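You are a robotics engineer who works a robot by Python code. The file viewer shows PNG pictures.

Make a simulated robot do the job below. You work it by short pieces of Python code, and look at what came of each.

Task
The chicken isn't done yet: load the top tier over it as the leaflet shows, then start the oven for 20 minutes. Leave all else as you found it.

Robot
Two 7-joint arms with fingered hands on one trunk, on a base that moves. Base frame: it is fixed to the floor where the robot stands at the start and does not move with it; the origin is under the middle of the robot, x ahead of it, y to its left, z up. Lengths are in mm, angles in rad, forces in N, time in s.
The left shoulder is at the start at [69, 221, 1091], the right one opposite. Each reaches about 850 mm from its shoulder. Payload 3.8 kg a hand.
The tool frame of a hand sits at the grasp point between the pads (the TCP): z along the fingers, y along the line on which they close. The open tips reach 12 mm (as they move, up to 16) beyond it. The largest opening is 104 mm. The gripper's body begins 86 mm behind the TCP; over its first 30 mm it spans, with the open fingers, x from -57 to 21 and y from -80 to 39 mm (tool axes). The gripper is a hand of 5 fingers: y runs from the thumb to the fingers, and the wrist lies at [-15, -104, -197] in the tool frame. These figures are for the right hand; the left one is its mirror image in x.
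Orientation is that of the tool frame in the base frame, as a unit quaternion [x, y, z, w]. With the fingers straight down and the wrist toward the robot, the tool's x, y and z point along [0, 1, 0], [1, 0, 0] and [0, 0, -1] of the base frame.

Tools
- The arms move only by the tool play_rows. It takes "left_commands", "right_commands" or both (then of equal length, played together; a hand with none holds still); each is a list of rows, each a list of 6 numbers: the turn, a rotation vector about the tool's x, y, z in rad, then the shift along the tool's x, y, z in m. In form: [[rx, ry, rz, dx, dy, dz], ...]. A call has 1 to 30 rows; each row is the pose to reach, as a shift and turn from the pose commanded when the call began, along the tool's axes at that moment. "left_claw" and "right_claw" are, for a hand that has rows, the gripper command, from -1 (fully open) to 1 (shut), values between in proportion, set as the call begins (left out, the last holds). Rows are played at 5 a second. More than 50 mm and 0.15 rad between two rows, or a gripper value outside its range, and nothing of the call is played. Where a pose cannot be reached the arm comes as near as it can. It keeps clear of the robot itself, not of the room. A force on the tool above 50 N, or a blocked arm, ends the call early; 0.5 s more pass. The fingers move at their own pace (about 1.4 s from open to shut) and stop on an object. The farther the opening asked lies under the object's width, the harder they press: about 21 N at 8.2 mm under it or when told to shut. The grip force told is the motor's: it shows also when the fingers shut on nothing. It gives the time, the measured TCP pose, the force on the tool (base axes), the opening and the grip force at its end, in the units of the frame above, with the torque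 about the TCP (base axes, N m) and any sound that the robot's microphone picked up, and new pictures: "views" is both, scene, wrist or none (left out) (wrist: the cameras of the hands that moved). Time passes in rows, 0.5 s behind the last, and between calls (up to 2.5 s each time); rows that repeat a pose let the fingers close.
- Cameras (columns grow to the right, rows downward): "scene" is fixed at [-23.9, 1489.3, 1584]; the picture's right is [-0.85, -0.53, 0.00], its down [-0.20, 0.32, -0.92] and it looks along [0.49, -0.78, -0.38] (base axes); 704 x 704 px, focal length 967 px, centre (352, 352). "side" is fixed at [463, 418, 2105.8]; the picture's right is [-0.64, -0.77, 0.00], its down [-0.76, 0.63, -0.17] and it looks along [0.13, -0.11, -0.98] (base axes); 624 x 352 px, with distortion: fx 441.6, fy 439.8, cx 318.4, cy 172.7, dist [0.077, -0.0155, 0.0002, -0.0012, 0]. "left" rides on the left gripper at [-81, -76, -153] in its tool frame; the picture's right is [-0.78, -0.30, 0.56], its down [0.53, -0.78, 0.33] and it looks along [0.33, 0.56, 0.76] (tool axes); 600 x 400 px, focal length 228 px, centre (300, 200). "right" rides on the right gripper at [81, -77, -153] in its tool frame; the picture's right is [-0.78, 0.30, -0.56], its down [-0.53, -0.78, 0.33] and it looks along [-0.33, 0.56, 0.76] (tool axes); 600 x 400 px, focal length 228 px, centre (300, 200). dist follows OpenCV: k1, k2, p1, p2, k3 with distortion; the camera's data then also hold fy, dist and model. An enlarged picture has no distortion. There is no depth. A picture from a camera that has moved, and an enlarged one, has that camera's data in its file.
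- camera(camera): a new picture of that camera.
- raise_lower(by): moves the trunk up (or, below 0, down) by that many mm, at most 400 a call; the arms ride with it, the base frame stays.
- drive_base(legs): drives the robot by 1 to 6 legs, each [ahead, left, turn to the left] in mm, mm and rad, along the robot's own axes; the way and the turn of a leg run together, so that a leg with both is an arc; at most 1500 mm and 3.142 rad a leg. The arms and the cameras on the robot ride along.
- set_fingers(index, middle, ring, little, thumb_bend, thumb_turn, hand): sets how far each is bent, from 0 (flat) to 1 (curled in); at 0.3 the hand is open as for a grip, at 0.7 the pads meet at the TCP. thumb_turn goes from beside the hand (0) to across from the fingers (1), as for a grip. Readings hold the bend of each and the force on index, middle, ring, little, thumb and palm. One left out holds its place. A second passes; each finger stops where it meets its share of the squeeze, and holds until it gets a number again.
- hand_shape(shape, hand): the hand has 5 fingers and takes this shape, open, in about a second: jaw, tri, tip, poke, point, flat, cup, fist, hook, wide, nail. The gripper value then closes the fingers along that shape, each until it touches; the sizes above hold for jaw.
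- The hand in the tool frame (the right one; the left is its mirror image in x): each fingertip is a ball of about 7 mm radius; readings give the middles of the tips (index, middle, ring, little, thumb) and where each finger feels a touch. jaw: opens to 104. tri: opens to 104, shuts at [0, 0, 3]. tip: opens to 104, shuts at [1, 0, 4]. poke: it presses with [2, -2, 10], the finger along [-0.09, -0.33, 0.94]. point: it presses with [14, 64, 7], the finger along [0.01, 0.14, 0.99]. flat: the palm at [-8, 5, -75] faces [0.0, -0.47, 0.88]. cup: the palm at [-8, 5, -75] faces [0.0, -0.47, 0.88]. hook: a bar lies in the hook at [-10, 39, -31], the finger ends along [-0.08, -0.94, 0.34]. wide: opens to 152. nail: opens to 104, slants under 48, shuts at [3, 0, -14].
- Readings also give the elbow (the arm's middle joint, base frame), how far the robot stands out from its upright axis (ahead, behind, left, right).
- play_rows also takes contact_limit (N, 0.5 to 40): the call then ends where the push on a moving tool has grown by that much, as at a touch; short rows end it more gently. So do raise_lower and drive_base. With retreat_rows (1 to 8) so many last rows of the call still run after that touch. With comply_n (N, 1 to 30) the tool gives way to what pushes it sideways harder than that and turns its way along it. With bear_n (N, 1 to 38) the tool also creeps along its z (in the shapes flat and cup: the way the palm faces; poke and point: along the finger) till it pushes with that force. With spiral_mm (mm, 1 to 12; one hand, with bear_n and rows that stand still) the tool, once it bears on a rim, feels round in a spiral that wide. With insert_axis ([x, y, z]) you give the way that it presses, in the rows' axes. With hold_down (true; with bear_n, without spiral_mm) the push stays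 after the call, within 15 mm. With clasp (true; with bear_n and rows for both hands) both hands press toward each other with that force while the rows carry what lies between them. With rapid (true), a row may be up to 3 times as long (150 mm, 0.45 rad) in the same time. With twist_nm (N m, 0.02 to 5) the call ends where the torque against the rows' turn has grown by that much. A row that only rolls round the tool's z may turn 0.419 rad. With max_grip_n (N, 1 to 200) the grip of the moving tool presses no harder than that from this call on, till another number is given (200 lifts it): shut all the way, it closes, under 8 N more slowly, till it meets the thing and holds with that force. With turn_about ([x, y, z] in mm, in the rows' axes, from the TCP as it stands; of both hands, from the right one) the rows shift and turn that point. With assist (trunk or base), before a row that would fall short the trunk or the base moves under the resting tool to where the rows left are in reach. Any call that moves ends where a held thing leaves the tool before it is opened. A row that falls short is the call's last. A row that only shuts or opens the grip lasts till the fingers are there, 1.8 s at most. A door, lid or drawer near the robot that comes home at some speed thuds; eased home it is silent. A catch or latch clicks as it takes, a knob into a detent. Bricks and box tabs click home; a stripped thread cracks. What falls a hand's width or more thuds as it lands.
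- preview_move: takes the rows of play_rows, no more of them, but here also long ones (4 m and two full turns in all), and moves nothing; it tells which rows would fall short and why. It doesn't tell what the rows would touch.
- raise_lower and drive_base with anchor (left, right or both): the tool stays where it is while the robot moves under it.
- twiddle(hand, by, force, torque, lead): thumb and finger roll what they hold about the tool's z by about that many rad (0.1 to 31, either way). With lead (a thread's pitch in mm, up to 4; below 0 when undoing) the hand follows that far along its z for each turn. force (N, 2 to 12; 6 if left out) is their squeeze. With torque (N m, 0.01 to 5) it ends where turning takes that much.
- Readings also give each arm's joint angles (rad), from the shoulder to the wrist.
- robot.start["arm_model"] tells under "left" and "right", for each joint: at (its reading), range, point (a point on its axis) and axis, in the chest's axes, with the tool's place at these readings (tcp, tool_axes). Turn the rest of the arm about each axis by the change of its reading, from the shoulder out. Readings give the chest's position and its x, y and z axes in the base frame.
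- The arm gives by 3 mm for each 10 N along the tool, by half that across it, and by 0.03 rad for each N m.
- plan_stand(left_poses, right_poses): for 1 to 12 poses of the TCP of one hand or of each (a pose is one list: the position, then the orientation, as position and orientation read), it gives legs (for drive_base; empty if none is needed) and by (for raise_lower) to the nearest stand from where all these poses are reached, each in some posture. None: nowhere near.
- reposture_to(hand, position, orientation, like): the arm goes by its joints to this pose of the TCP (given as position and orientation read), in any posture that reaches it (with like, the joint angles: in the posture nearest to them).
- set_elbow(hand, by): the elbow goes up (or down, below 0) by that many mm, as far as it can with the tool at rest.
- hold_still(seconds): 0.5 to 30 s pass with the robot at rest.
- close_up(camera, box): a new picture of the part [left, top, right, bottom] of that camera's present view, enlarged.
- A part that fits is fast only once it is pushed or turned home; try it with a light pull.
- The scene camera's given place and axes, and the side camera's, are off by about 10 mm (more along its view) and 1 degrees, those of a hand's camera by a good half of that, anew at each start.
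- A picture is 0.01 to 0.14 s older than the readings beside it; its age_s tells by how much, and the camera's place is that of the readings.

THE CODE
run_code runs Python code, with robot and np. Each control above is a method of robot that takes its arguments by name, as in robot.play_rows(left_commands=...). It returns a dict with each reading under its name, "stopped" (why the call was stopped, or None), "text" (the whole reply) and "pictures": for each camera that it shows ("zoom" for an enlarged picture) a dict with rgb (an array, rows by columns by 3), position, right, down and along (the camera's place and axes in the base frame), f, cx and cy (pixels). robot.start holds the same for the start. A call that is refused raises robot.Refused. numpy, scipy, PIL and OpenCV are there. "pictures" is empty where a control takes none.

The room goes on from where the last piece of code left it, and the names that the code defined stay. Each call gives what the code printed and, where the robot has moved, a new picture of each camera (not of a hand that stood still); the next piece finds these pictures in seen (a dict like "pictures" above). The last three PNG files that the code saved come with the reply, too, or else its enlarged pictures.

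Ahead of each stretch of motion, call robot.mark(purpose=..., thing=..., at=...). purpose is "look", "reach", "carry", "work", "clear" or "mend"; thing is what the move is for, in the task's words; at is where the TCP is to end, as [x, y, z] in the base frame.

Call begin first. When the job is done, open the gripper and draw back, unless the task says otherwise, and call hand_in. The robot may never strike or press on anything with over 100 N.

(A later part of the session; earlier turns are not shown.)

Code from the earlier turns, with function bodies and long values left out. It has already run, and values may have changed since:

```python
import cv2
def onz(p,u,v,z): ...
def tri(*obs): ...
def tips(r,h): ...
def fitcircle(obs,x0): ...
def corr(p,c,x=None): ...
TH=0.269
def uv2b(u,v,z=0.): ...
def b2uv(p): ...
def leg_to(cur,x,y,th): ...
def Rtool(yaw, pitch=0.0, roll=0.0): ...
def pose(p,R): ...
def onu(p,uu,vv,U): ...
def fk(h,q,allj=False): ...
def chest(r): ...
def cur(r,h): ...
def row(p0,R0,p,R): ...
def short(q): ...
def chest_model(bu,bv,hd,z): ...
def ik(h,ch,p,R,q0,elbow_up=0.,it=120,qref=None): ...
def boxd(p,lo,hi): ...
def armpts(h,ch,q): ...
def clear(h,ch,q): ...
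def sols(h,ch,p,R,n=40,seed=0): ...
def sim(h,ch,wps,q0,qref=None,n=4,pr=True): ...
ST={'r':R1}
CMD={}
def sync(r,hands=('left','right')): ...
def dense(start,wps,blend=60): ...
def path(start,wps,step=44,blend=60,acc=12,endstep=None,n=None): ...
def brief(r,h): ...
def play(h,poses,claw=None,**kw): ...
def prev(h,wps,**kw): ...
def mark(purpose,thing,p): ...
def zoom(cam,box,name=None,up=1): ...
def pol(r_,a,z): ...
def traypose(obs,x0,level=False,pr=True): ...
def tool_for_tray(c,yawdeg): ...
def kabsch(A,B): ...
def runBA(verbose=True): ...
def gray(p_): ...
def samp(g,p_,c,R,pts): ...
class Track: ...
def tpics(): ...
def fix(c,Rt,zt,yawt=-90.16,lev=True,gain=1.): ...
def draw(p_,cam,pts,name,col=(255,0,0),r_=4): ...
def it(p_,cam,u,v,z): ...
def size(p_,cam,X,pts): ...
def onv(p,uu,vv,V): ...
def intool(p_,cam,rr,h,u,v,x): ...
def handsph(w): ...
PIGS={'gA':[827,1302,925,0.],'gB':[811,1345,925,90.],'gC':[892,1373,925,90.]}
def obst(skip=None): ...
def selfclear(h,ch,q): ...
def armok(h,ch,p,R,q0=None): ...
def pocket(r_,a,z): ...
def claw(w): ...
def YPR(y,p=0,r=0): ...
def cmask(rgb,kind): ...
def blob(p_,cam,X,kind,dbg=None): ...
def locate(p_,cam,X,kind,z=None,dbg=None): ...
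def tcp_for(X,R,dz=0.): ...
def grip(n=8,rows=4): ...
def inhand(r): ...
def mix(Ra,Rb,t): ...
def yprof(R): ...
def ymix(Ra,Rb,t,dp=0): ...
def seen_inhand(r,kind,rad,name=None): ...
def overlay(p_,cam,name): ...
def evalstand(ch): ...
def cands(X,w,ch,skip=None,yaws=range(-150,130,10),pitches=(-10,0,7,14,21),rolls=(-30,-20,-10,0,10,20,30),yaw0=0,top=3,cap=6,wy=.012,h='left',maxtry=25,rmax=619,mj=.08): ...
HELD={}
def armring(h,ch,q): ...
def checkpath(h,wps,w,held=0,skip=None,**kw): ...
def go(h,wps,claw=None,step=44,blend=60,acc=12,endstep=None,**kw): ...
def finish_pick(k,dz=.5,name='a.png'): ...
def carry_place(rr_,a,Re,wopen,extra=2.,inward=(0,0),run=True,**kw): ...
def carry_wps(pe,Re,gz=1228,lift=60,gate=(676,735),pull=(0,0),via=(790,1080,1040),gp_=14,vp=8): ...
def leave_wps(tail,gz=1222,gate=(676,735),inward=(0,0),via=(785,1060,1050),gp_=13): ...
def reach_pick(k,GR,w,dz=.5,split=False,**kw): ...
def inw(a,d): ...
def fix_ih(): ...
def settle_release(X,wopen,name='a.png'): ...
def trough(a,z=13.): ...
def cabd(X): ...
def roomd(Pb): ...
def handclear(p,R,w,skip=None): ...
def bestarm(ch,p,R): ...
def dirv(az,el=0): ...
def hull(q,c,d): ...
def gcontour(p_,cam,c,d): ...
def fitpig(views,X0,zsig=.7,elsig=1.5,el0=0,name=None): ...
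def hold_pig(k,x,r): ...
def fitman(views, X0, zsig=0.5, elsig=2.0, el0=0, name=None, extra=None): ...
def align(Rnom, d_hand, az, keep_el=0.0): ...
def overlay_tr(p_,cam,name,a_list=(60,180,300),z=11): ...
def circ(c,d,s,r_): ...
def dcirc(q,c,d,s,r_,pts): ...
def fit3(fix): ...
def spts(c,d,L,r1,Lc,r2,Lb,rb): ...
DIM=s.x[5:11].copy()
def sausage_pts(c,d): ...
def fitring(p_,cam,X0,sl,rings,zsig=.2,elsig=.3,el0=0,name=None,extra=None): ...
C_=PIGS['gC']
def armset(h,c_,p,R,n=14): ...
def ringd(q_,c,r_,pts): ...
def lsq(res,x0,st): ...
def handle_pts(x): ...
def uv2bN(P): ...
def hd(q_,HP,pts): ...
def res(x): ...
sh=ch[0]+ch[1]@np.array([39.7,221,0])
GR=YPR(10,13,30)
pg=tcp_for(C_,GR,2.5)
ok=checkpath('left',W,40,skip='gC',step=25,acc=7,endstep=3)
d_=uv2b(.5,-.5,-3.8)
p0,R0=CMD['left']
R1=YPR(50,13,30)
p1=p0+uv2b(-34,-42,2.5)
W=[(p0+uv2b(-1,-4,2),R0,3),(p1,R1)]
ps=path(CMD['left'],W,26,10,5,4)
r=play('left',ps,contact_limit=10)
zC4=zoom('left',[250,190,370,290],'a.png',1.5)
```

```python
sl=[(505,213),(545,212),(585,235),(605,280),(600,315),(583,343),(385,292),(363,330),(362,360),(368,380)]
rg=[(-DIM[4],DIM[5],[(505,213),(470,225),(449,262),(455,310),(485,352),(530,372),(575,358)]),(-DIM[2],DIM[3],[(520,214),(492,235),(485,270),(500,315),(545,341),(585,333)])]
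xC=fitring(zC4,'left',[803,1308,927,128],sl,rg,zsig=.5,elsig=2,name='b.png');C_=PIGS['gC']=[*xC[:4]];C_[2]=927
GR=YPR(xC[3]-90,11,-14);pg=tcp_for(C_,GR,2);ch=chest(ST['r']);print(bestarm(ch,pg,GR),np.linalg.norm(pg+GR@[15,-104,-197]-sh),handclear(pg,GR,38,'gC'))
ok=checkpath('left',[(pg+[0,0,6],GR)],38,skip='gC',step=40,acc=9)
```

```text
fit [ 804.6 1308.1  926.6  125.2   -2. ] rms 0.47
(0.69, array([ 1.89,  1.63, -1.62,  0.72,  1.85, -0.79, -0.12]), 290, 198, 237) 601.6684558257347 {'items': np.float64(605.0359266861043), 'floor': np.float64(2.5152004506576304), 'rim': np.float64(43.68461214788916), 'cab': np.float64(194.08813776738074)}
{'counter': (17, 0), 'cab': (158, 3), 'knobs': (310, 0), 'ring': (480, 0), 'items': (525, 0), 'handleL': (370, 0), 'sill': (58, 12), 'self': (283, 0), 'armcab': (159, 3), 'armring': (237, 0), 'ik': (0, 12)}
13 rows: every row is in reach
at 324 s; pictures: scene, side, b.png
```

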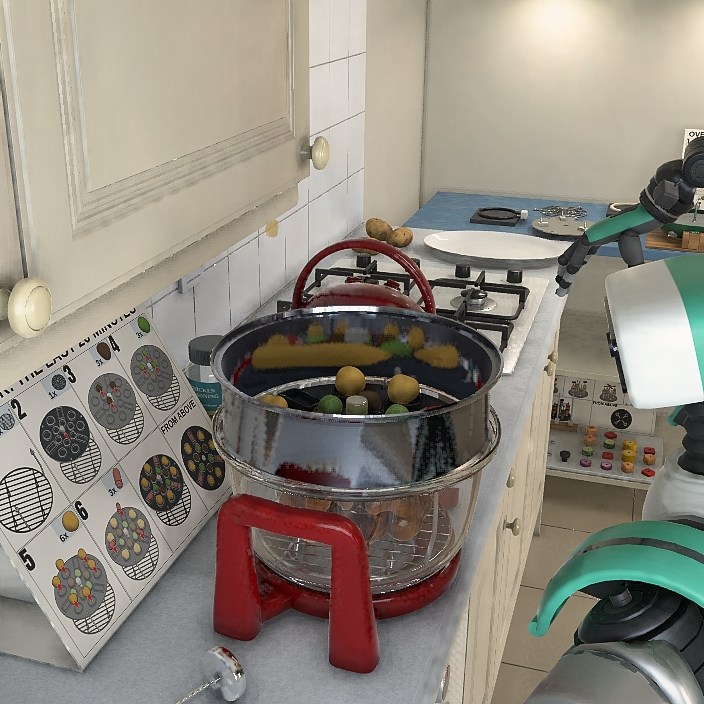

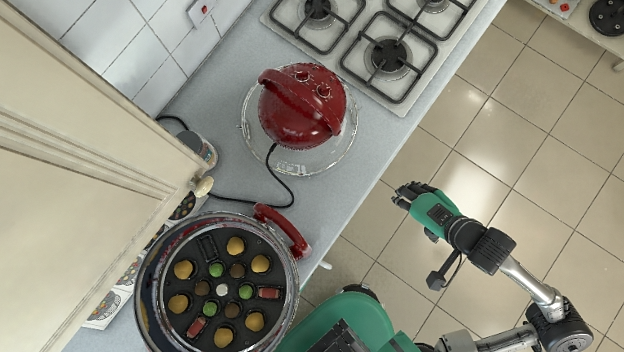

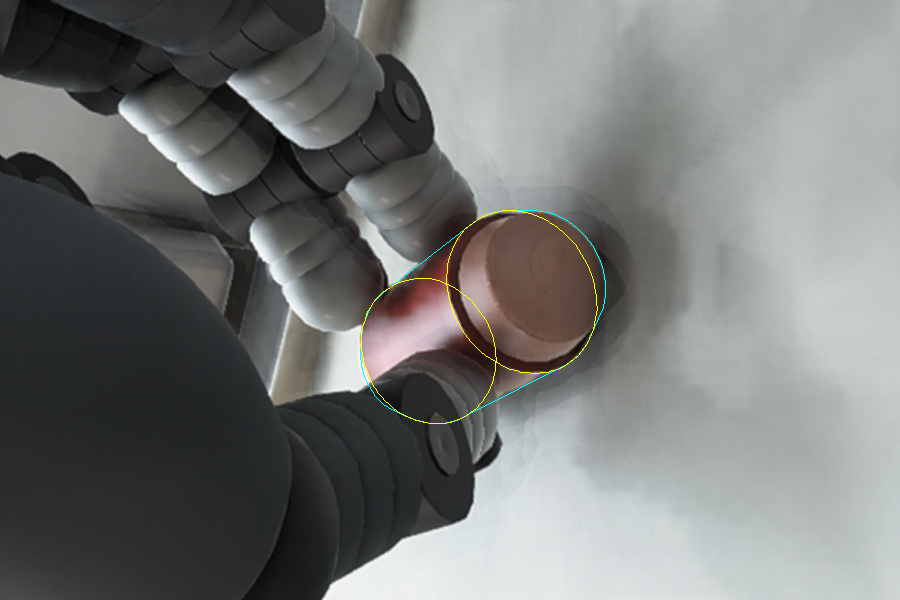

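```python
GR=YPR(xC[3]-88,11,-14);pg=tcp_for(C_,GR,2)
p0,R0=CMD['left'];ps=[(p0+[0,0,1],R0),(p0+[0,0,2.5],R0)]+path((p0+[0,0,2.5],R0),[(pg+[0,0,5],GR)],40,60,9)
r=play('left',ps,claw=claw(38));print(b2uv(tips(r,'left')).round(1))
zC5=zoom('left',[250,190,370,290],'a.png',1.5)
```

```text
left t 328.0 uvz [ 803.  1308.   935.4] F [-0.2, 0.8, 0.9] T [-0.01, 0.0, 0.01] w 39.6 g 0.0 ff [0.0, 0.1, 0.1, 0.1, 0.0, 0.0] 
   q [1.143, 1.658, -0.997, 0.749, 1.939, -0.74, -0.058] elbow [ 413. 1056. 1099.] chest [ 237.  570. 1095.] stopped None
   > left joints allow a turn about the tool's z of: [0.349, -1.222]
   > stops so far: 2
[[ 828.9 1316.5  939.3]
 [ 818.1 1329.6  934.5]
 [ 767.3 1328.5  981.6]
 [ 759.2 1336.9  984.8]
 [ 782.8 1291.4  927. ]]
at 328 s; pictures: scene, left, side, a.png
```

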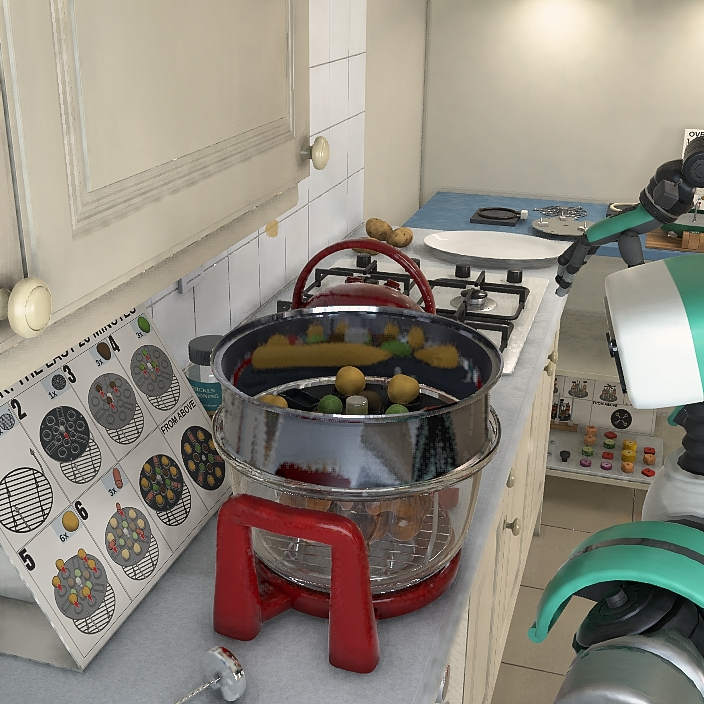

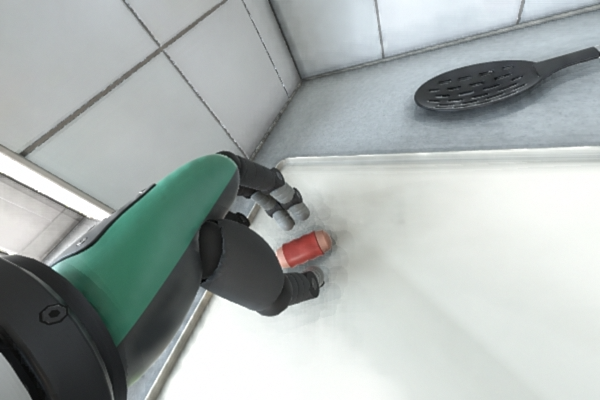

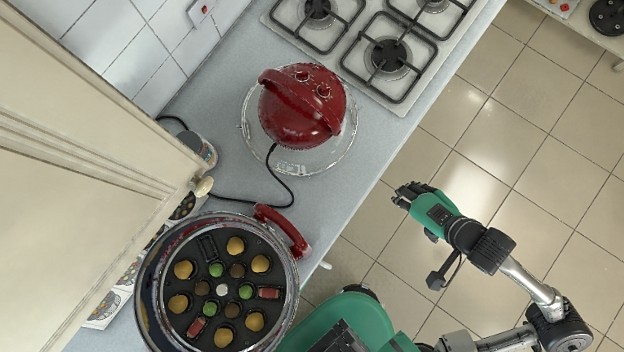

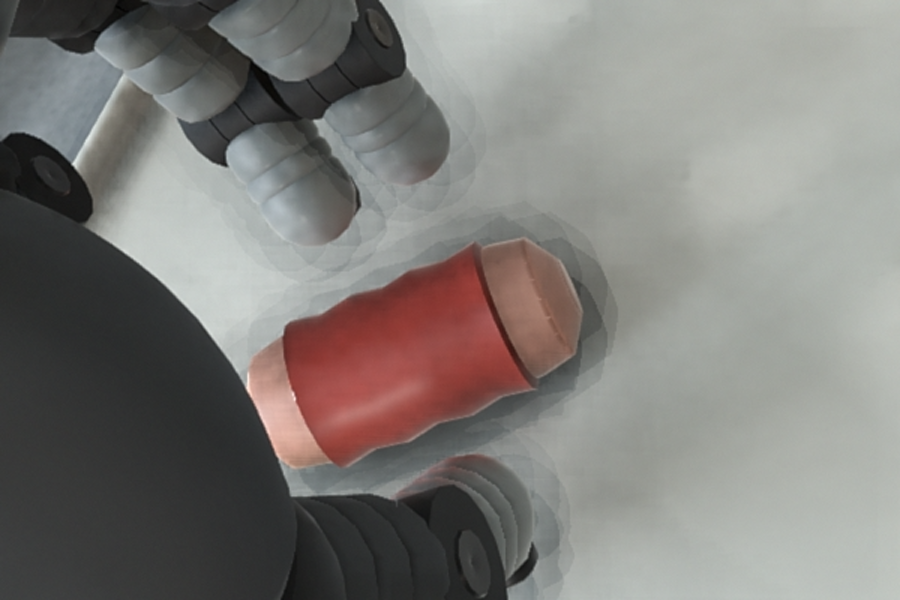

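```python
sl=[(477,243),(525,238),(562,262),(582,315),(576,353),(536,387),(342,466),(298,468),(248,375),(258,353),(285,325)]
rg=[(-DIM[4],DIM[5],[(475,245),(484,295),(505,345),(535,388)]),(DIM[4],DIM[5],[(285,328),(286,365),(302,415),(335,463)]),(-DIM[2],DIM[3],[(523,240),(530,278),(552,322),(574,352)])]
xC=fitring(zC5,'left',C_,sl,rg,zsig=.3,elsig=2);p,R=cur(r,'left');rel=R.T@(uv2b(*xC[:3])-p);print(rel)
d_=R@np.array([rel[0]+.8,rel[1]-.3,0])*.8;d_[2]=-4.5;print(b2uv(d_));p0,R0=CMD['left']
mark('reach','pig in blanket',p0+d_)
r=play('left',[(p0+d_*[g,g,f],R0) for g,f in((.7,.25),(1,.55),(1,.85),(1,1),(1,1),(1,1))],claw=1,max_grip_n=8);print(b2uv(tips(r,'left')).round(1))
zC6=zoom('left',[260,200,360,280],'a.png',1.5)
```

```text
fit [ 803.  1310.9  926.9  123.8   -2.3] rms 0.56
[4.363 0.146 7.891]
[-2.371  3.227 -4.5  ]
left t 329.7 uvz [ 800.1 1310.9  931.8] F [-1.6, -0.3, 1.5] T [0.01, 0.03, 0.0] w 17.7 g 8.0 ff [2.7, 3.3, 0.0, 0.1, 6.2, 0.0] 
   q [1.138, 1.662, -1.014, 0.742, 1.969, -0.731, -0.073] elbow [ 413. 1056. 1099.] chest [ 237.  570. 1095.] stopped None
   > left joints allow a turn about the tool's z of: [0.175, -1.222]
   > stops so far: 2
[[ 815.5 1311.7  932.4]
 [ 806.6 1326.3  929.7]
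 [ 764.4 1331.4  980.1]
 [ 755.3 1341.   982.3]
 [ 787.3 1300.6  927.1]]
at 330 s; pictures: scene, left, side, a.png
```

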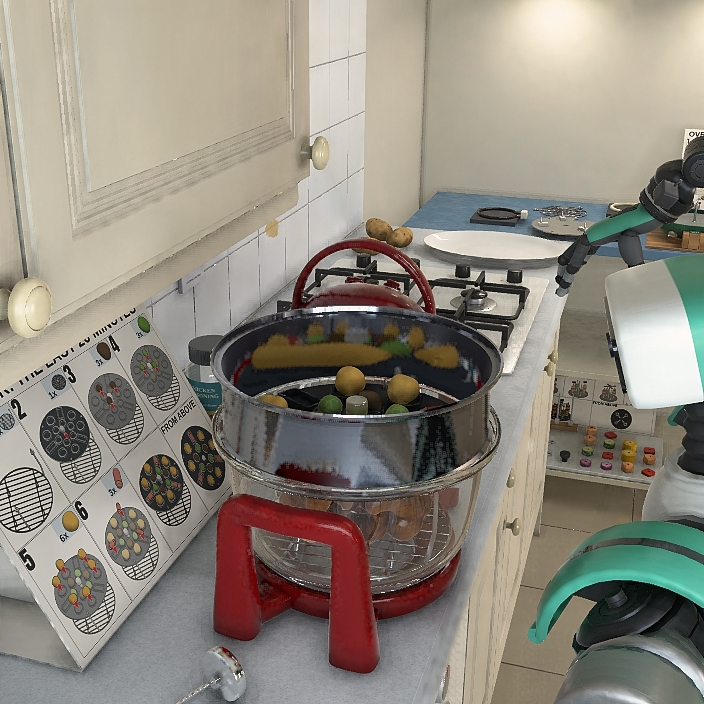

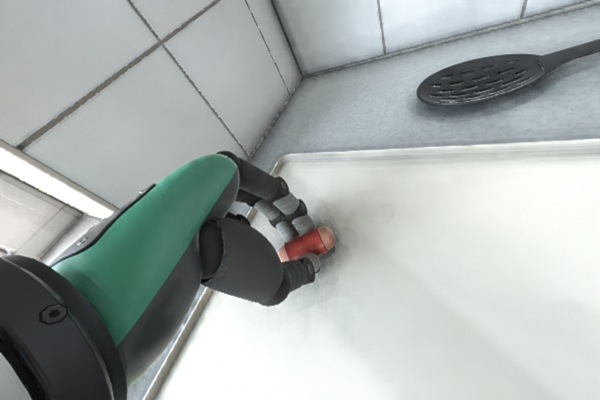

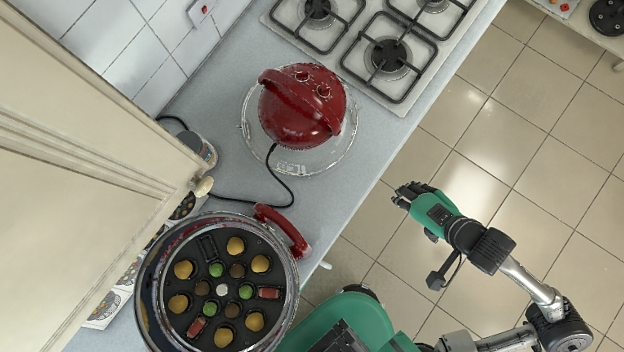

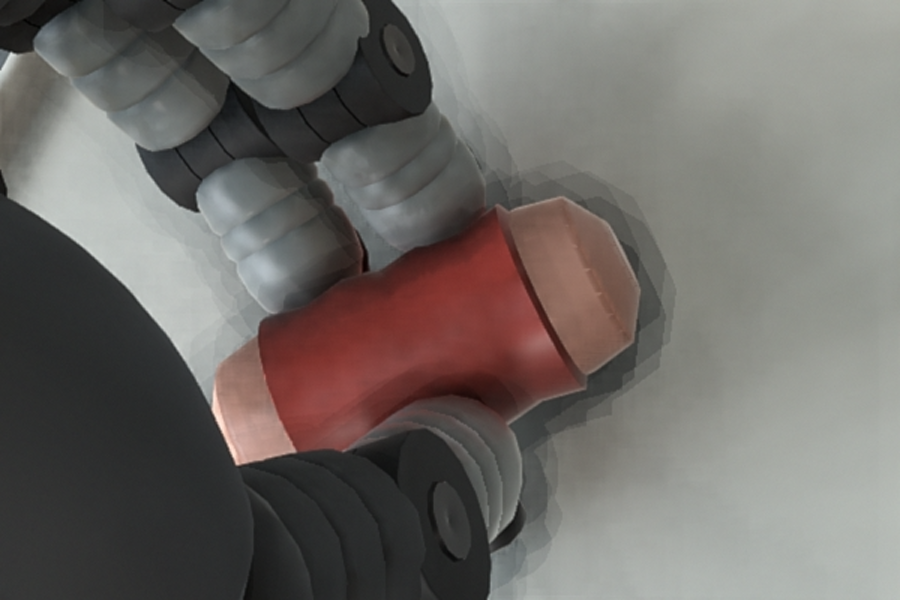

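```python
sl=[(500,206),(562,197),(608,220),(639,285),(634,340),(585,388),(262,322),(217,372),(213,410),(235,460)]
rg=[(-DIM[4],DIM[5],[(497,208),(508,255),(540,325),(584,386)]),(DIM[4],DIM[5],[(260,325),(263,370),(278,415),(296,450)]),(-DIM[2],DIM[3],[(562,199),(573,240),(598,295),(630,337)])]
x=fitring(zC6,'left',C_,sl,rg,zsig=.3,elsig=1.5);x2=fitring(zC6,'left',C_,sl,rg,zsig=10,elsig=10)
hold_pig('gC',x2,r);HELD['rad']=10.6;PIGS.pop('gC',None)
qs=corr(seen['side'],'side')
for nm,pt,z in (('cover corner',(352,293),300),('cover corner',(385,305),300),('wheel',(365,283),120),('front edge',(310,315),300),('front edge',(285,340),300)):
    P=b2uv(onz(qs,*pt,z));d=P[:2]-[205,581];print(nm,P.round(),np.hypot(*d).round(),np.degrees(np.arctan2(d[1],d[0])).round())
print(ST['r']['robot x, y, heading'],b2uv(np.array([*ST['r']['robot x, y, heading'][:2],0])))
Rp=YPR(60.3,10,-14);pe=uv2b(*trough(60,17.5))-Rp@np.array([0,0,6.5]);top=pe+[0,0,105]+uv2b(*inw(60,55))
for bu,bv,hd_ in ((170,270,12),(170,230,10),(170,300,20),(170,250,20),(180,200,15)):
  for z in (1320,1370):
    c_=chest_model(bu,bv,np.radians(hd_),z);o=[]
    for h,p_,R_ in (('left',pe,Rp),('left',top,YPR(55,12,-14)),('right',uv2b(788,12,1160),YPR(90,0,0)),('right',uv2b(665,461,1365),YPR(0,0,0)),('right',uv2b(665,461,1430),YPR(0,0,0)),('right',uv2b(665,461,1365),YPR(-30,0,0))):
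        a=armset(h,c_,p_,R_,n=10);o.append(a[0][0] if a else None)
    print((bu,bv,hd_,z),o)
```

```text
fit [ 801.3 1308.9  926.7  125.4   -3.5] rms 0.84
fit [ 802.4 1310.5  924.   125.3   -3.4] rms 0.4
in hand [0.2 0.2 8.1] [ 0.983  0.022 -0.181]
cover corner [336. 331. 300.] 282.0 -62.0
cover corner [205. 292. 300.] 289.0 -90.0
wheel [293. 269. 120.] 324.0 -74.0
front edge [423. 495. 300.] 234.0 -22.0
front edge [448. 626. 300.] 247.0 10.0
[43.3, 614.5, 0.016] [205.057 580.893   0.   ]
(170, 270, 12, 1320) [0.25, 0.44, 0.2, 0.3, 0.25, 0.08]
(170, 270, 12, 1370) [0.14, 0.52, 0.27, 0.34, 0.3, 0.13]
(170, 230, 10, 1320) [0.22, 0.45, 0.25, 0.12, None, None]
(170, 230, 10, 1370) [0.11, 0.53, 0.31, 0.19, 0.07, None]
(170, 300, 20, 1320) [0.28, 0.48, 0.26, 0.18, 0.15, 0.02]
(170, 300, 20, 1370) [0.16, 0.49, 0.25, 0.22, 0.18, 0.02]
(170, 250, 20, 1320) [0.26, 0.54, 0.29, 0.24, 0.21, 0.03]
(170, 250, 20, 1370) [0.15, 0.59, 0.31, 0.27, 0.24, 0.08]
(180, 200, 15, 1320) [0.22, 0.51, 0.29, 0.12, None, None]
(180, 200, 15, 1370) [0.11, 0.53, 0.36, 0.19, 0.05, None]
at 330 s; pictures: none, as the robot has not moved
```

```python
p,R=CMD['left'];Rc=YPR(33,11,-14);pc=uv2b(712,1015,1025)
W=[(p+[0,0,55]+uv2b(-12,-22),R,35),(pc,Rc)]
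ok=checkpath('left',W,21,10.6)
mark('carry','pig in blanket',pe)
if ok:
    r=go('left',W)
    if not r['stopped'] and r['left_finger forces'][4]>3:
        r=robot.raise_lower(by=235);sync(r);brief(r,'left');brief(r,'right')
zC7=zoom('left',[260,200,360,280],'a.png',1.5)
```

```text
{'counter': (23, 0), 'cab': (154, 3), 'knobs': (191, 11), 'ring': (266, 11), 'items': (319, 11), 'handleL': (189, 11), 'sill': (59, 0), 'self': (231, 10), 'armcab': (152, 3), 'armring': (237, 0), 'ik': (0, 11)}
12 rows: every row is in reach
left t 332.6 uvz [ 711.5 1015.1 1026.9] F [0.5, 0.6, 0.3] T [0.0, 0.03, 0.01] w 15.6 g 8.4 ff [2.7, 2.7, 0.0, 0.0, 5.7, 0.0] 
   q [1.223, 2.37, -0.96, 2.192, 1.464, -0.775, 1.061] elbow [ 234. 1029. 1206.] chest [ 237.  570. 1095.] stopped None
   > left joints allow a turn about the tool's z of: [2.618, -2.793]
   > stops so far: 2
left t 336.0 uvz [ 712.1 1015.3 1258.8] F [0.4, -1.1, -0.4] T [0.01, 0.01, 0.0] w 16.7 g 7.6 ff [2.7, 2.9, 0.1, 0.0, 5.9, 0.1] 
   q [0.941, 2.143, -0.892, 2.08, 1.306, -0.85, 1.18] elbow [ 245. 1065. 1435.] chest [ 179.  584. 1336.] stopped None
   > stops so far: 2
right t 336.0 uvz [ 416.1   95.8 1394.7] F [0.2, 0.5, 0.0] T [-0.05, 0.02, 0.0] w 103.8 g 0.0 ff [0.0, 0.1, 0.0, 0.1, 0.1, 0.0] 
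   q [1.084, 1.826, -0.33, 1.984, -1.306, 1.578, -2.831] elbow [  48.   95. 1392.] chest [ 179.  584. 1336.] stopped None
   > stops so far: 2
at 336 s; pictures: scene, right, left, side, a.png
```

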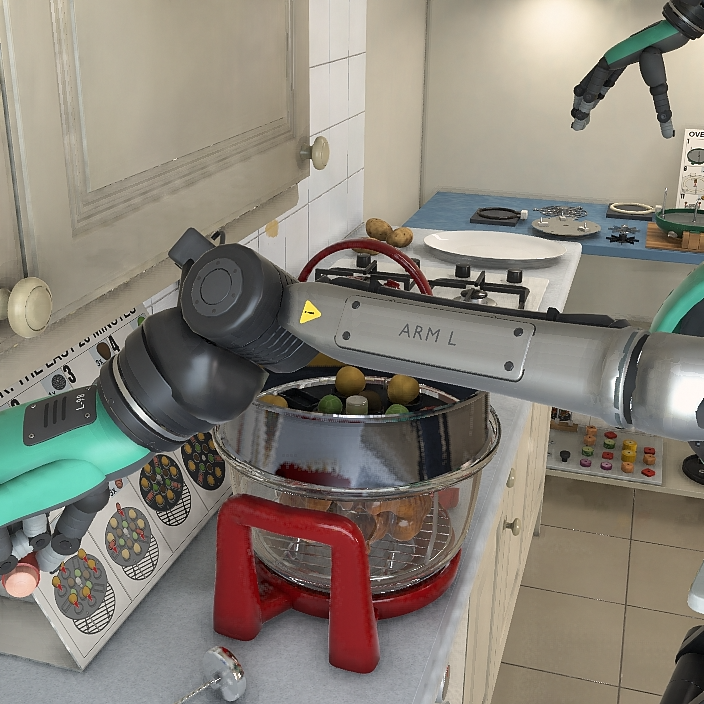

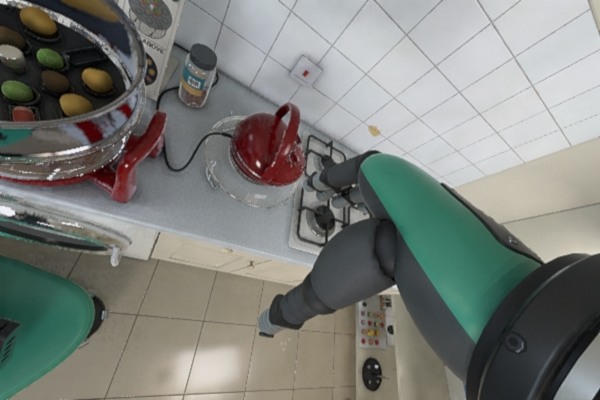

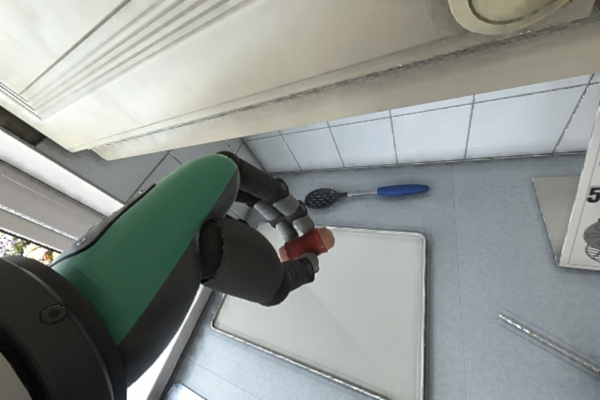

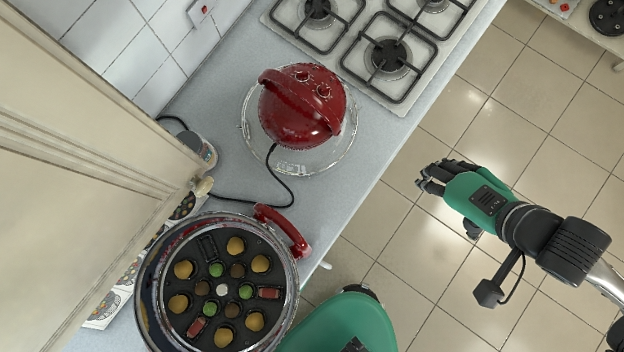

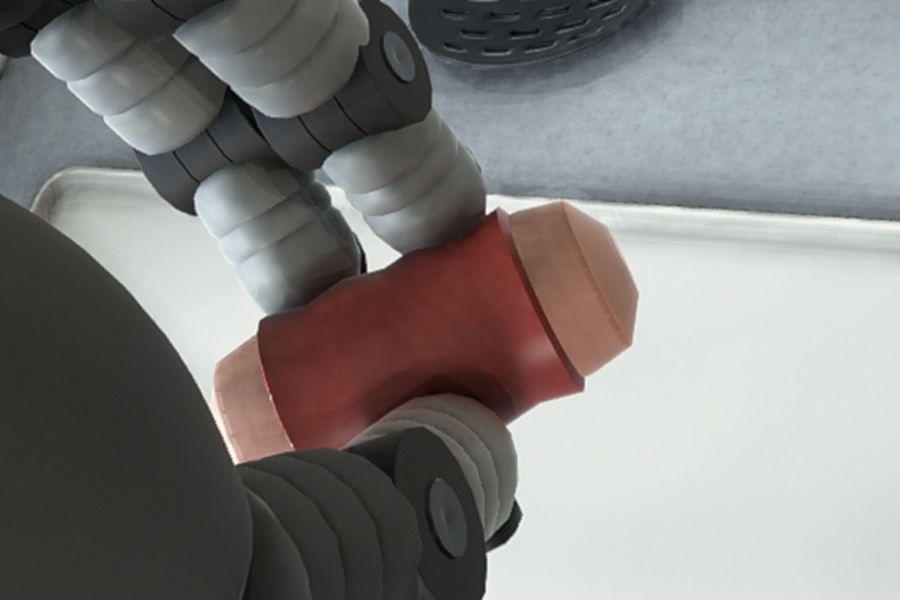

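```python
lid3=zoom('right',[150,30,350,215],None,2)
cb=ST['r']['robot x, y, heading'];tg=uv2b(170,275);leg=leg_to(cb,tg[0],tg[1],TH+np.radians(12));print(leg,ST['r']['stands out'])
r=robot.drive_base(legs=[leg]);sync(r);brief(r,'left');brief(r,'right');cb=r['robot x, y, heading'];print(b2uv(np.array([*cb[:2],0])),np.degrees(cb[2]-TH))
zC7=zoom('left',[260,200,360,280],'a.png',1.5)
```

```text
[-28.66595765338392, -309.43078886561915, 0.46243951023931956] [412.0, 381.0, 613.0, 575.0]
left t 338.7 uvz [ 428.4  892.  1260.9] F [-0.4, -0.4, -0.9] T [0.0, -0.02, -0.02] w 16.7 g 8.1 ff [2.7, 2.8, 0.0, 0.0, 5.7, 0.0] 
   q [0.941, 2.143, -0.888, 2.079, 1.309, -0.852, 1.176] elbow [ -12.  723. 1435.] chest [ 143.  270. 1336.] stopped None
   > stops so far: 2
right t 338.7 uvz [ 571.1  -61.2 1397.1] F [0.8, 0.7, 0.7] T [-0.02, -0.01, -0.02] w 103.8 g 0.1 ff [0.0, 0.1, 0.1, 0.0, 0.1, 0.0] 
   q [1.084, 1.824, -0.325, 1.983, -1.307, 1.58, -2.831] elbow [ 246. -226. 1390.] chest [ 143.  270. 1336.] stopped None
   > stops so far: 2
[169.214 275.537   0.   ] 11.860226359208038
at 339 s; pictures: scene, right, left, side, a.png
```

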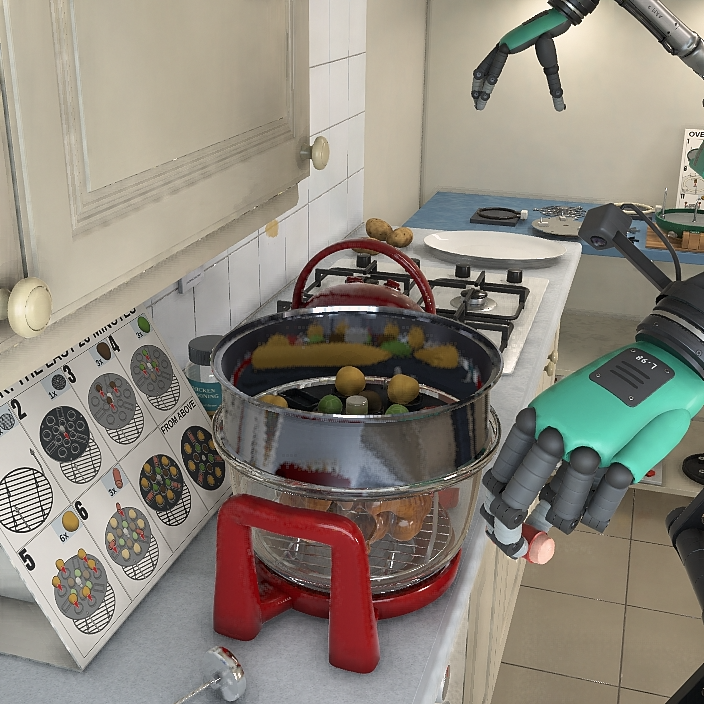

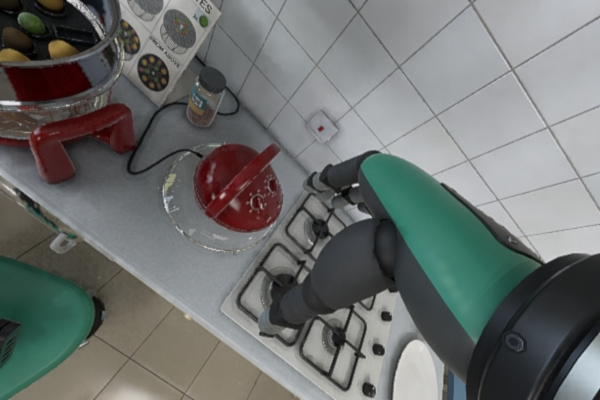

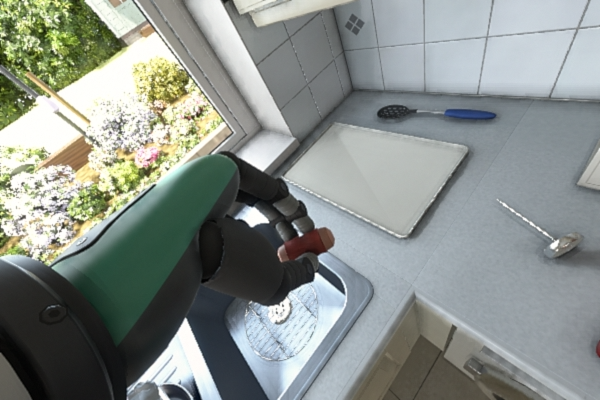

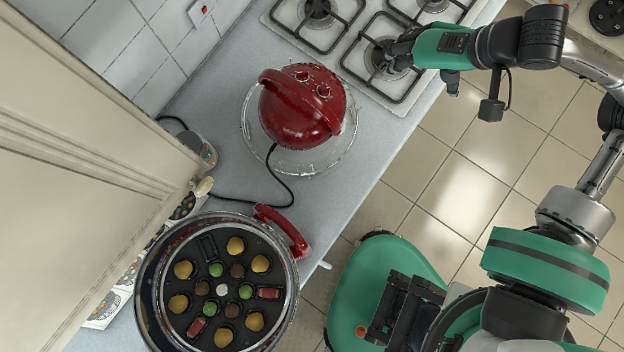

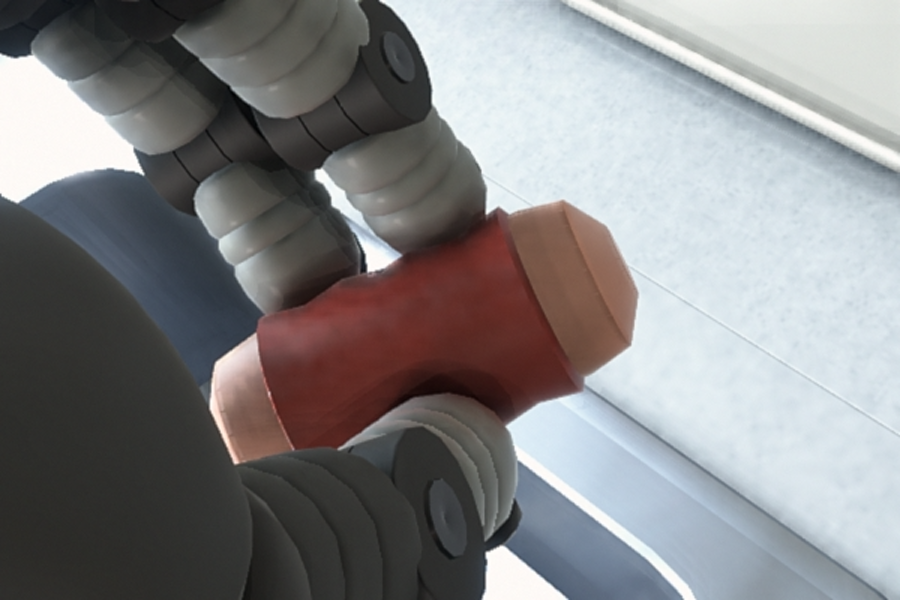

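```python
HELD['ih']=np.array([-.3,-.3,7.8]);d_=HELD['d']+np.array([0,0,-.03]);HELD['d']=d_/np.linalg.norm(d_)
Re=align(YPR(60.3,10,-12),HELD['d'],-29.7);X=trough(60,17.5);pe=uv2b(*X)-Re@HELD['ih'];print(yprof(Re),handclear(pe,Re,28))
p,R=CMD['left'];top=pe+uv2b(*inw(60,50));top[2]=1212
W=[(uv2b(620,600,1235),YPR(55,14,-13),110),(top,YPR(57,13,-13),50),(pe+[0,0,50]+uv2b(*inw(60,6)),Re,20),(pe+[0,0,13],Re)]
ok=checkpath('left',W,21,10.6,endstep=5)
ch=chest(ST['r']);q=np.array(ST['r']['left_joint angles'])
for i,(p_,R_) in enumerate(path(CMD['left'],W,endstep=5)):
    q,e,a=ik('left',ch,p_,R_,q,it=25)
    if i%3==0: print(i,b2uv(p_).round(),q.round(2),round(e,1),clear('left',ch,q),selfclear('left',ch,q))
```

```text
[ 61.571   9.996 -12.359] {'items': np.float64(3.4179865386053443), 'wall': np.float64(25.668467041297916), 'floor': np.float64(2.9612225857445083), 'cab': np.float64(45.263978905759586)}
{'counter': (204, 19), 'cab': (37, 16), 'knobs': (25, 15), 'ring': (36, 19), 'items': (11, 19), 'handleL': (147, 8), 'sill': (494, 0), 'self': (142, 19), 'armcab': (23, 15), 'armring': (53, 19), 'ik': (0, 19)}
20 rows: every row is in reach
0 [ 434.  884. 1260.] [ 0.93  2.13 -0.87  2.1   1.29 -0.87  1.21] 0.0 ({'counter': 336, 'cab': 333, 'knobs': 304, 'ring': 290}, array([ -12.,  728., 1432.])) 261
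3 [ 488.  802. 1253.] [ 0.83  1.92 -0.67  2.24  1.08 -1.12  1.48] 0.0 ({'counter': 332, 'cab': 279, 'knobs': 255, 'ring': 194}, array([  34.,  760., 1408.])) 272
6 [ 559.  692. 1243.] [ 0.8   1.2  -0.49  2.26  0.67 -1.74  1.46] 0.0 ({'counter': 317, 'cab': 209, 'knobs': 235, 'ring': 72}, array([ 182.,  777., 1270.])) 225
9 [ 628.  581. 1232.] [ 1.04  0.72 -0.8   2.09  0.37 -1.97  1.49] 0.0 ({'counter': 304, 'cab': 147, 'knobs': 186, 'ring': 50}, array([ 306.,  711., 1233.])) 207
12 [ 688.  471. 1216.] [ 1.22  0.37 -1.06  1.77  0.3  -1.99  1.64] 2.9 ({'counter': 290, 'cab': 98, 'knobs': 70, 'ring': 84}, array([ 383.,  630., 1250.])) 170
15 [ 737.  419. 1170.] [ 1.23  0.13 -1.13  1.41  0.24 -1.91  1.73] 0.0 ({'counter': 245, 'cab': 38, 'knobs': 23, 'ring': 45}, array([ 408.,  564., 1248.])) 138
18 [ 749.  412. 1128.] [ 1.19  0.09 -1.16  1.31  0.21 -1.83  1.78] 0.0 ({'counter': 204, 'cab': 43, 'knobs': 52, 'ring': 28}, array([ 407.,  550., 1235.])) 129
at 339 s; pictures: scene, side
```

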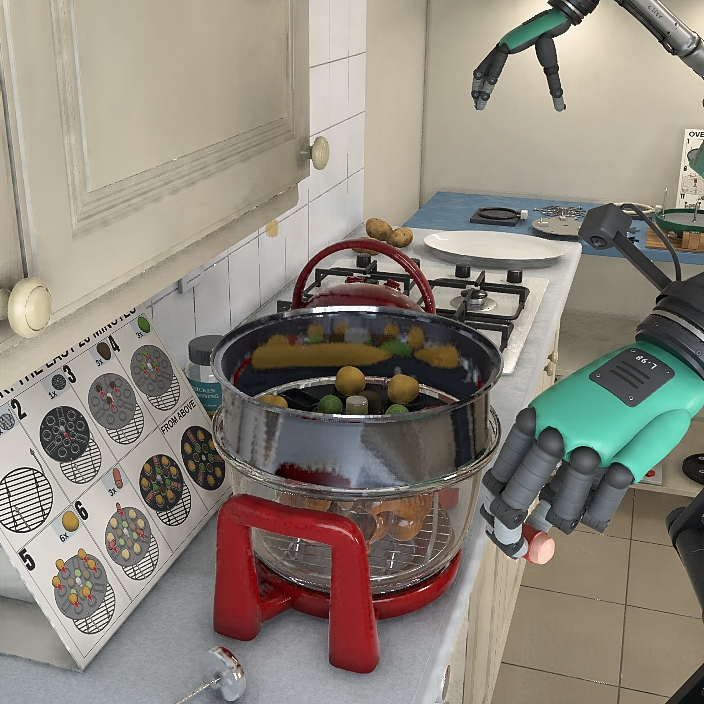

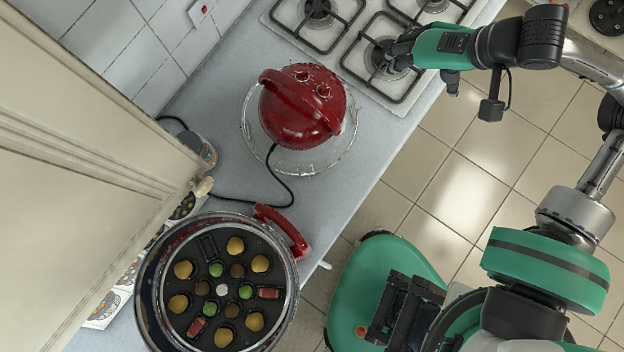

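```python
top=pe+uv2b(*inw(60,55));top[2]=1215
W=[(uv2b(615,600,1235),YPR(35,14,-15),110),(top,YPR(48,13,-15),45),(pe+[0,0,55]+uv2b(*inw(60,24)),YPR(59,11,-13),25),(pe+[0,0,15],Re)]
ok=checkpath('left',W,21,10.6,endstep=5)
if ok:
    r=go('left',W,endstep=5)
    p,R=cur(r,'left');print('sausage',b2uv(p+R@HELD['ih']).round(1),'target',X.round(1),yprof(R))
    zt=zoom('left',[260,195,380,295],None,1.5);overlay_tr(zt,'left','a.png')
    zs2=zoom('side',[185,222,235,272],None,1.5);overlay_tr(zs2,'side','b.png')
```

```text
{'counter': (206, 19), 'cab': (45, 19), 'knobs': (40, 15), 'ring': (36, 19), 'items': (12, 19), 'handleL': (147, 8), 'sill': (494, 0), 'self': (143, 19), 'armcab': (37, 15), 'armring': (55, 19), 'ik': (0, 19)}
20 rows: every row is in reach
left t 343.7 uvz [ 751.3  413.6 1125.2] F [-0.1, -1.0, 0.1] T [0.04, 0.0, -0.02] w 16.2 g 7.7 ff [3.3, 3.0, 0.0, 0.0, 6.5, 0.1] 
   q [1.162, 0.084, -1.133, 1.306, 0.173, -1.824, 1.756] elbow [ 409.  545. 1229.] chest [ 144.  268. 1335.] stopped None
   > left joints allow a turn about the tool's z of: [3.142, -0.873]
   > stops so far: 2
sausage [ 753.6  413.5 1117.7] target [ 751.8  411.9 1102.5] [ 61.439  10.178 -12.643]
at 344 s; pictures: scene, left, side, a.png, b.png
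```

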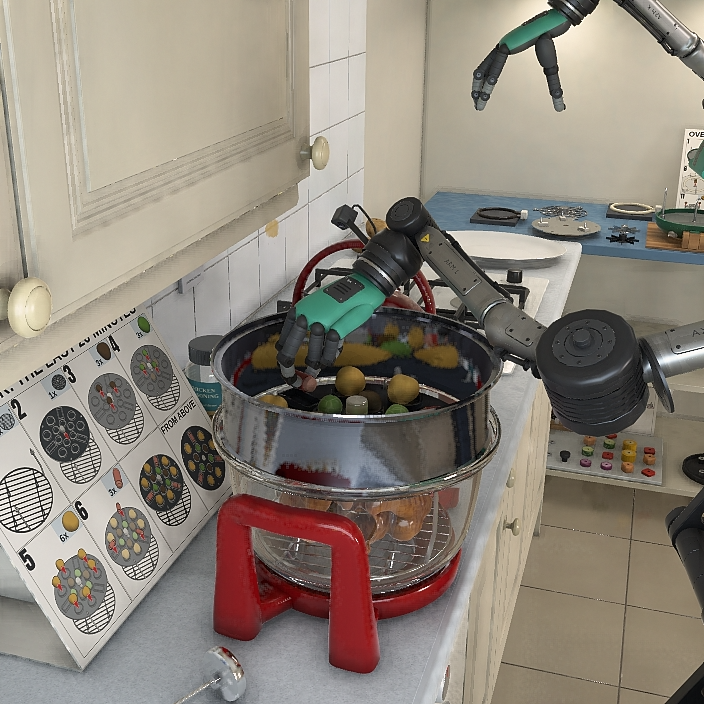

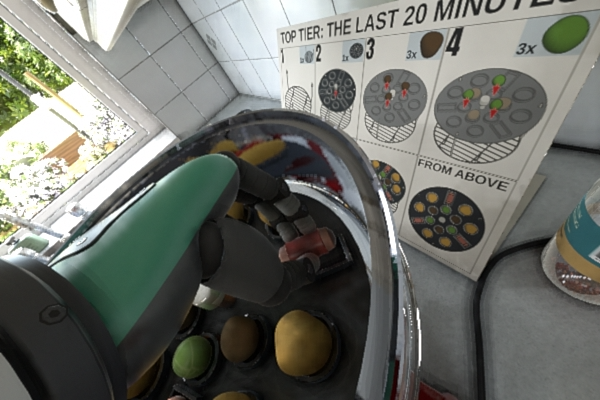

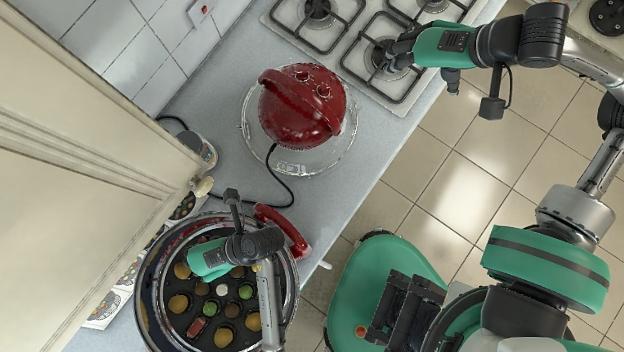

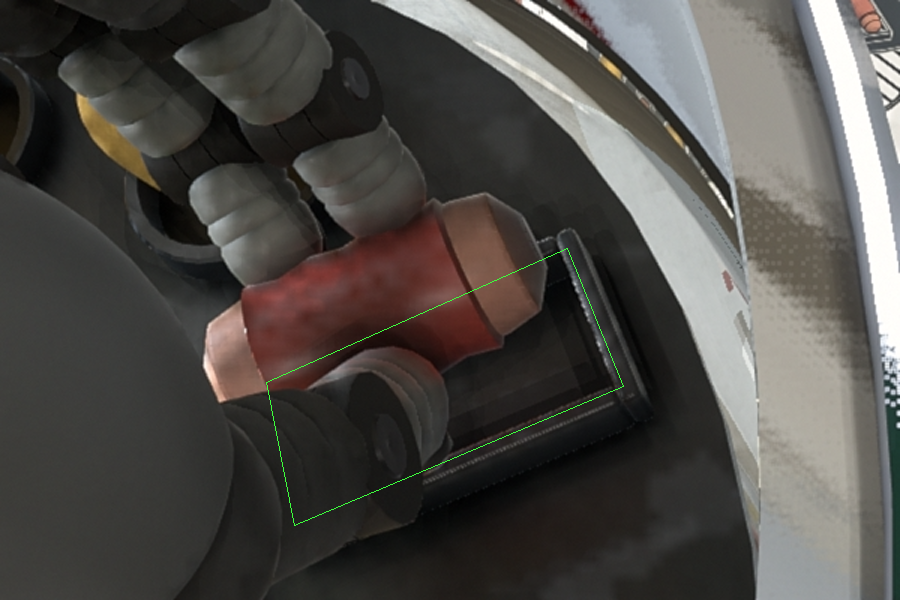

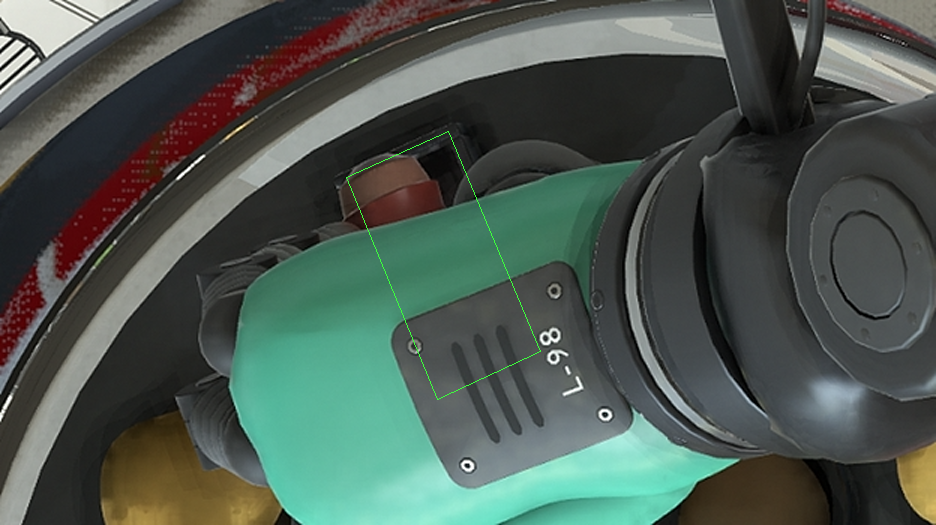

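```python
sl=[(435,201),(487,193),(522,217),(546,262),(542,306),(503,343),(243,292),(208,325),(203,362),(218,402)]
rg=[(-DIM[4],DIM[5],[(433,202),(445,245),(470,297),(500,346)]),(DIM[4],DIM[5],[(243,293),(245,330),(255,365),(268,392)]),(-DIM[2],DIM[3],[(487,195),(495,230),(515,272),(538,305)])]
Xs=b2uv(p+R@HELD['ih']);q_=corr(zs2,'side');silS=[(341,197),(348,174),(380,156),(410,157),(428,180),(444,207),(344,220)]
def ex(c,d):
    H_=hull(q_,c,d);return [cv2.pointPolygonTest(H_,(float(u),float(v)),True)/2.5 for u,v in silS]
x=fitring(zt,'left',[*Xs,150.3],sl,rg,zsig=10,elsig=10)
x=fitring(zt,'left',[*Xs,150.3],sl,rg,zsig=10,elsig=10,extra=ex,name='a.png');print(R.T@(uv2b(*x[:3])-p))
```

```text
fit [ 752.4  412.3 1118.7  150.4   -0.1] rms 0.42
fit [ 752.4  412.8 1118.1  150.5    0.4] rms 0.68
[ 0.267 -1.5    7.104]
at 344 s; pictures: a.png
```

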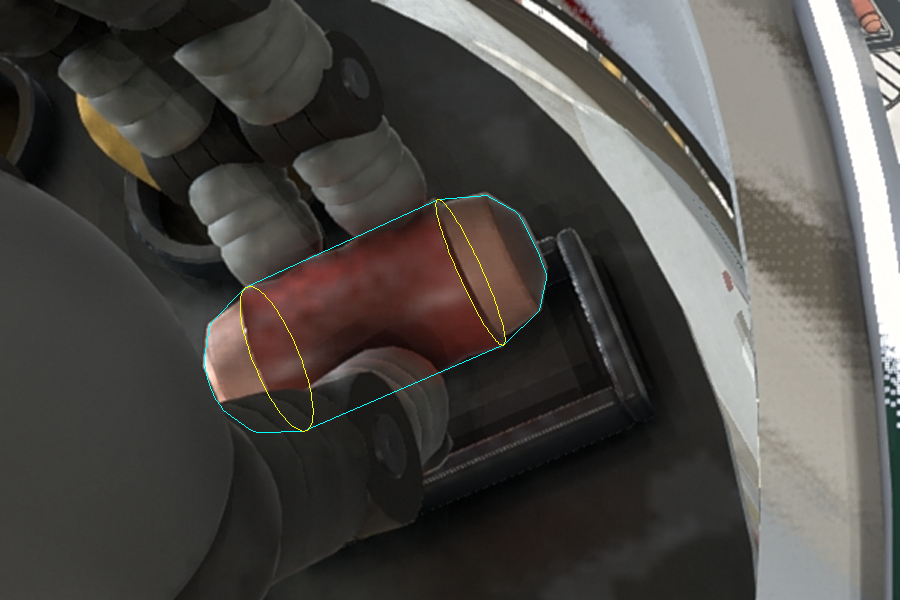

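```python
HELD['ih']=R.T@(uv2b(*x[:3])-p);X=trough(60,17.5)+[-.3,.2,0]
e=uv2b(*X)-(p+R@HELD['ih']);p0,R0=CMD['left']
r=play('left',[(p0+e*[.8,.8,.3],R0),(p0+e*[1,1,.65],R0),(p0+e*[1,1,.9],R0),(p0+e*[1,1,1],R0)],contact_limit=5)
p,R=cur(r,'left');print('sausage',b2uv(p+R@HELD['ih']).round(1),'target',X.round(1))
overlay_tr(zoom('side',[185,222,235,272],None,1.5),'side','a.png')
if not r['stopped'] and np.linalg.norm((uv2b(*X)-(p+R@HELD['ih']))[:2])<1.8:
    mark('clear','pig in blanket',CMD['left'][0])
    r=play('left',[CMD['left']],claw=claw(28))
    overlay_tr(zoom('side',[185,222,235,272],None,1.5),'side','b.png')
overlay_tr(zoom('left',[260,195,380,295],None,1.5),'left','c.png')
```

```text
left t 345.0 uvz [ 749.1  412.3 1108.2] F [-0.3, -0.2, -0.5] T [0.03, -0.03, 0.02] w 16.2 g 8.4 ff [3.3, 3.0, 0.0, 0.0, 6.6, 0.1] 
   q [1.133, 0.087, -1.143, 1.309, 0.157, -1.808, 1.775] elbow [ 402.  549. 1222.] chest [ 144.  268. 1335.] stopped None
   > left joints allow a turn about the tool's z of: [3.142, -0.873]
   > stops so far: 2
sausage [ 750.1  411.5 1101.1] target [ 751.5  412.1 1102.5]
left t 346.5 uvz [ 749.   412.2 1108.5] F [-0.4, -0.2, -0.4] T [0.04, 0.0, 0.03] w 29.1 g 0.1 ff [0.1, 0.0, 0.0, 0.0, 0.0, 0.0] 
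   q [1.133, 0.087, -1.143, 1.309, 0.157, -1.808, 1.775] elbow [ 402.  549. 1222.] chest [ 144.  268. 1335.] stopped None
   > left joints allow a turn about the tool's z of: [3.142, -0.873]
   > stops so far: 2
at 346 s; pictures: scene, left, side, a.png, b.png, c.png
```

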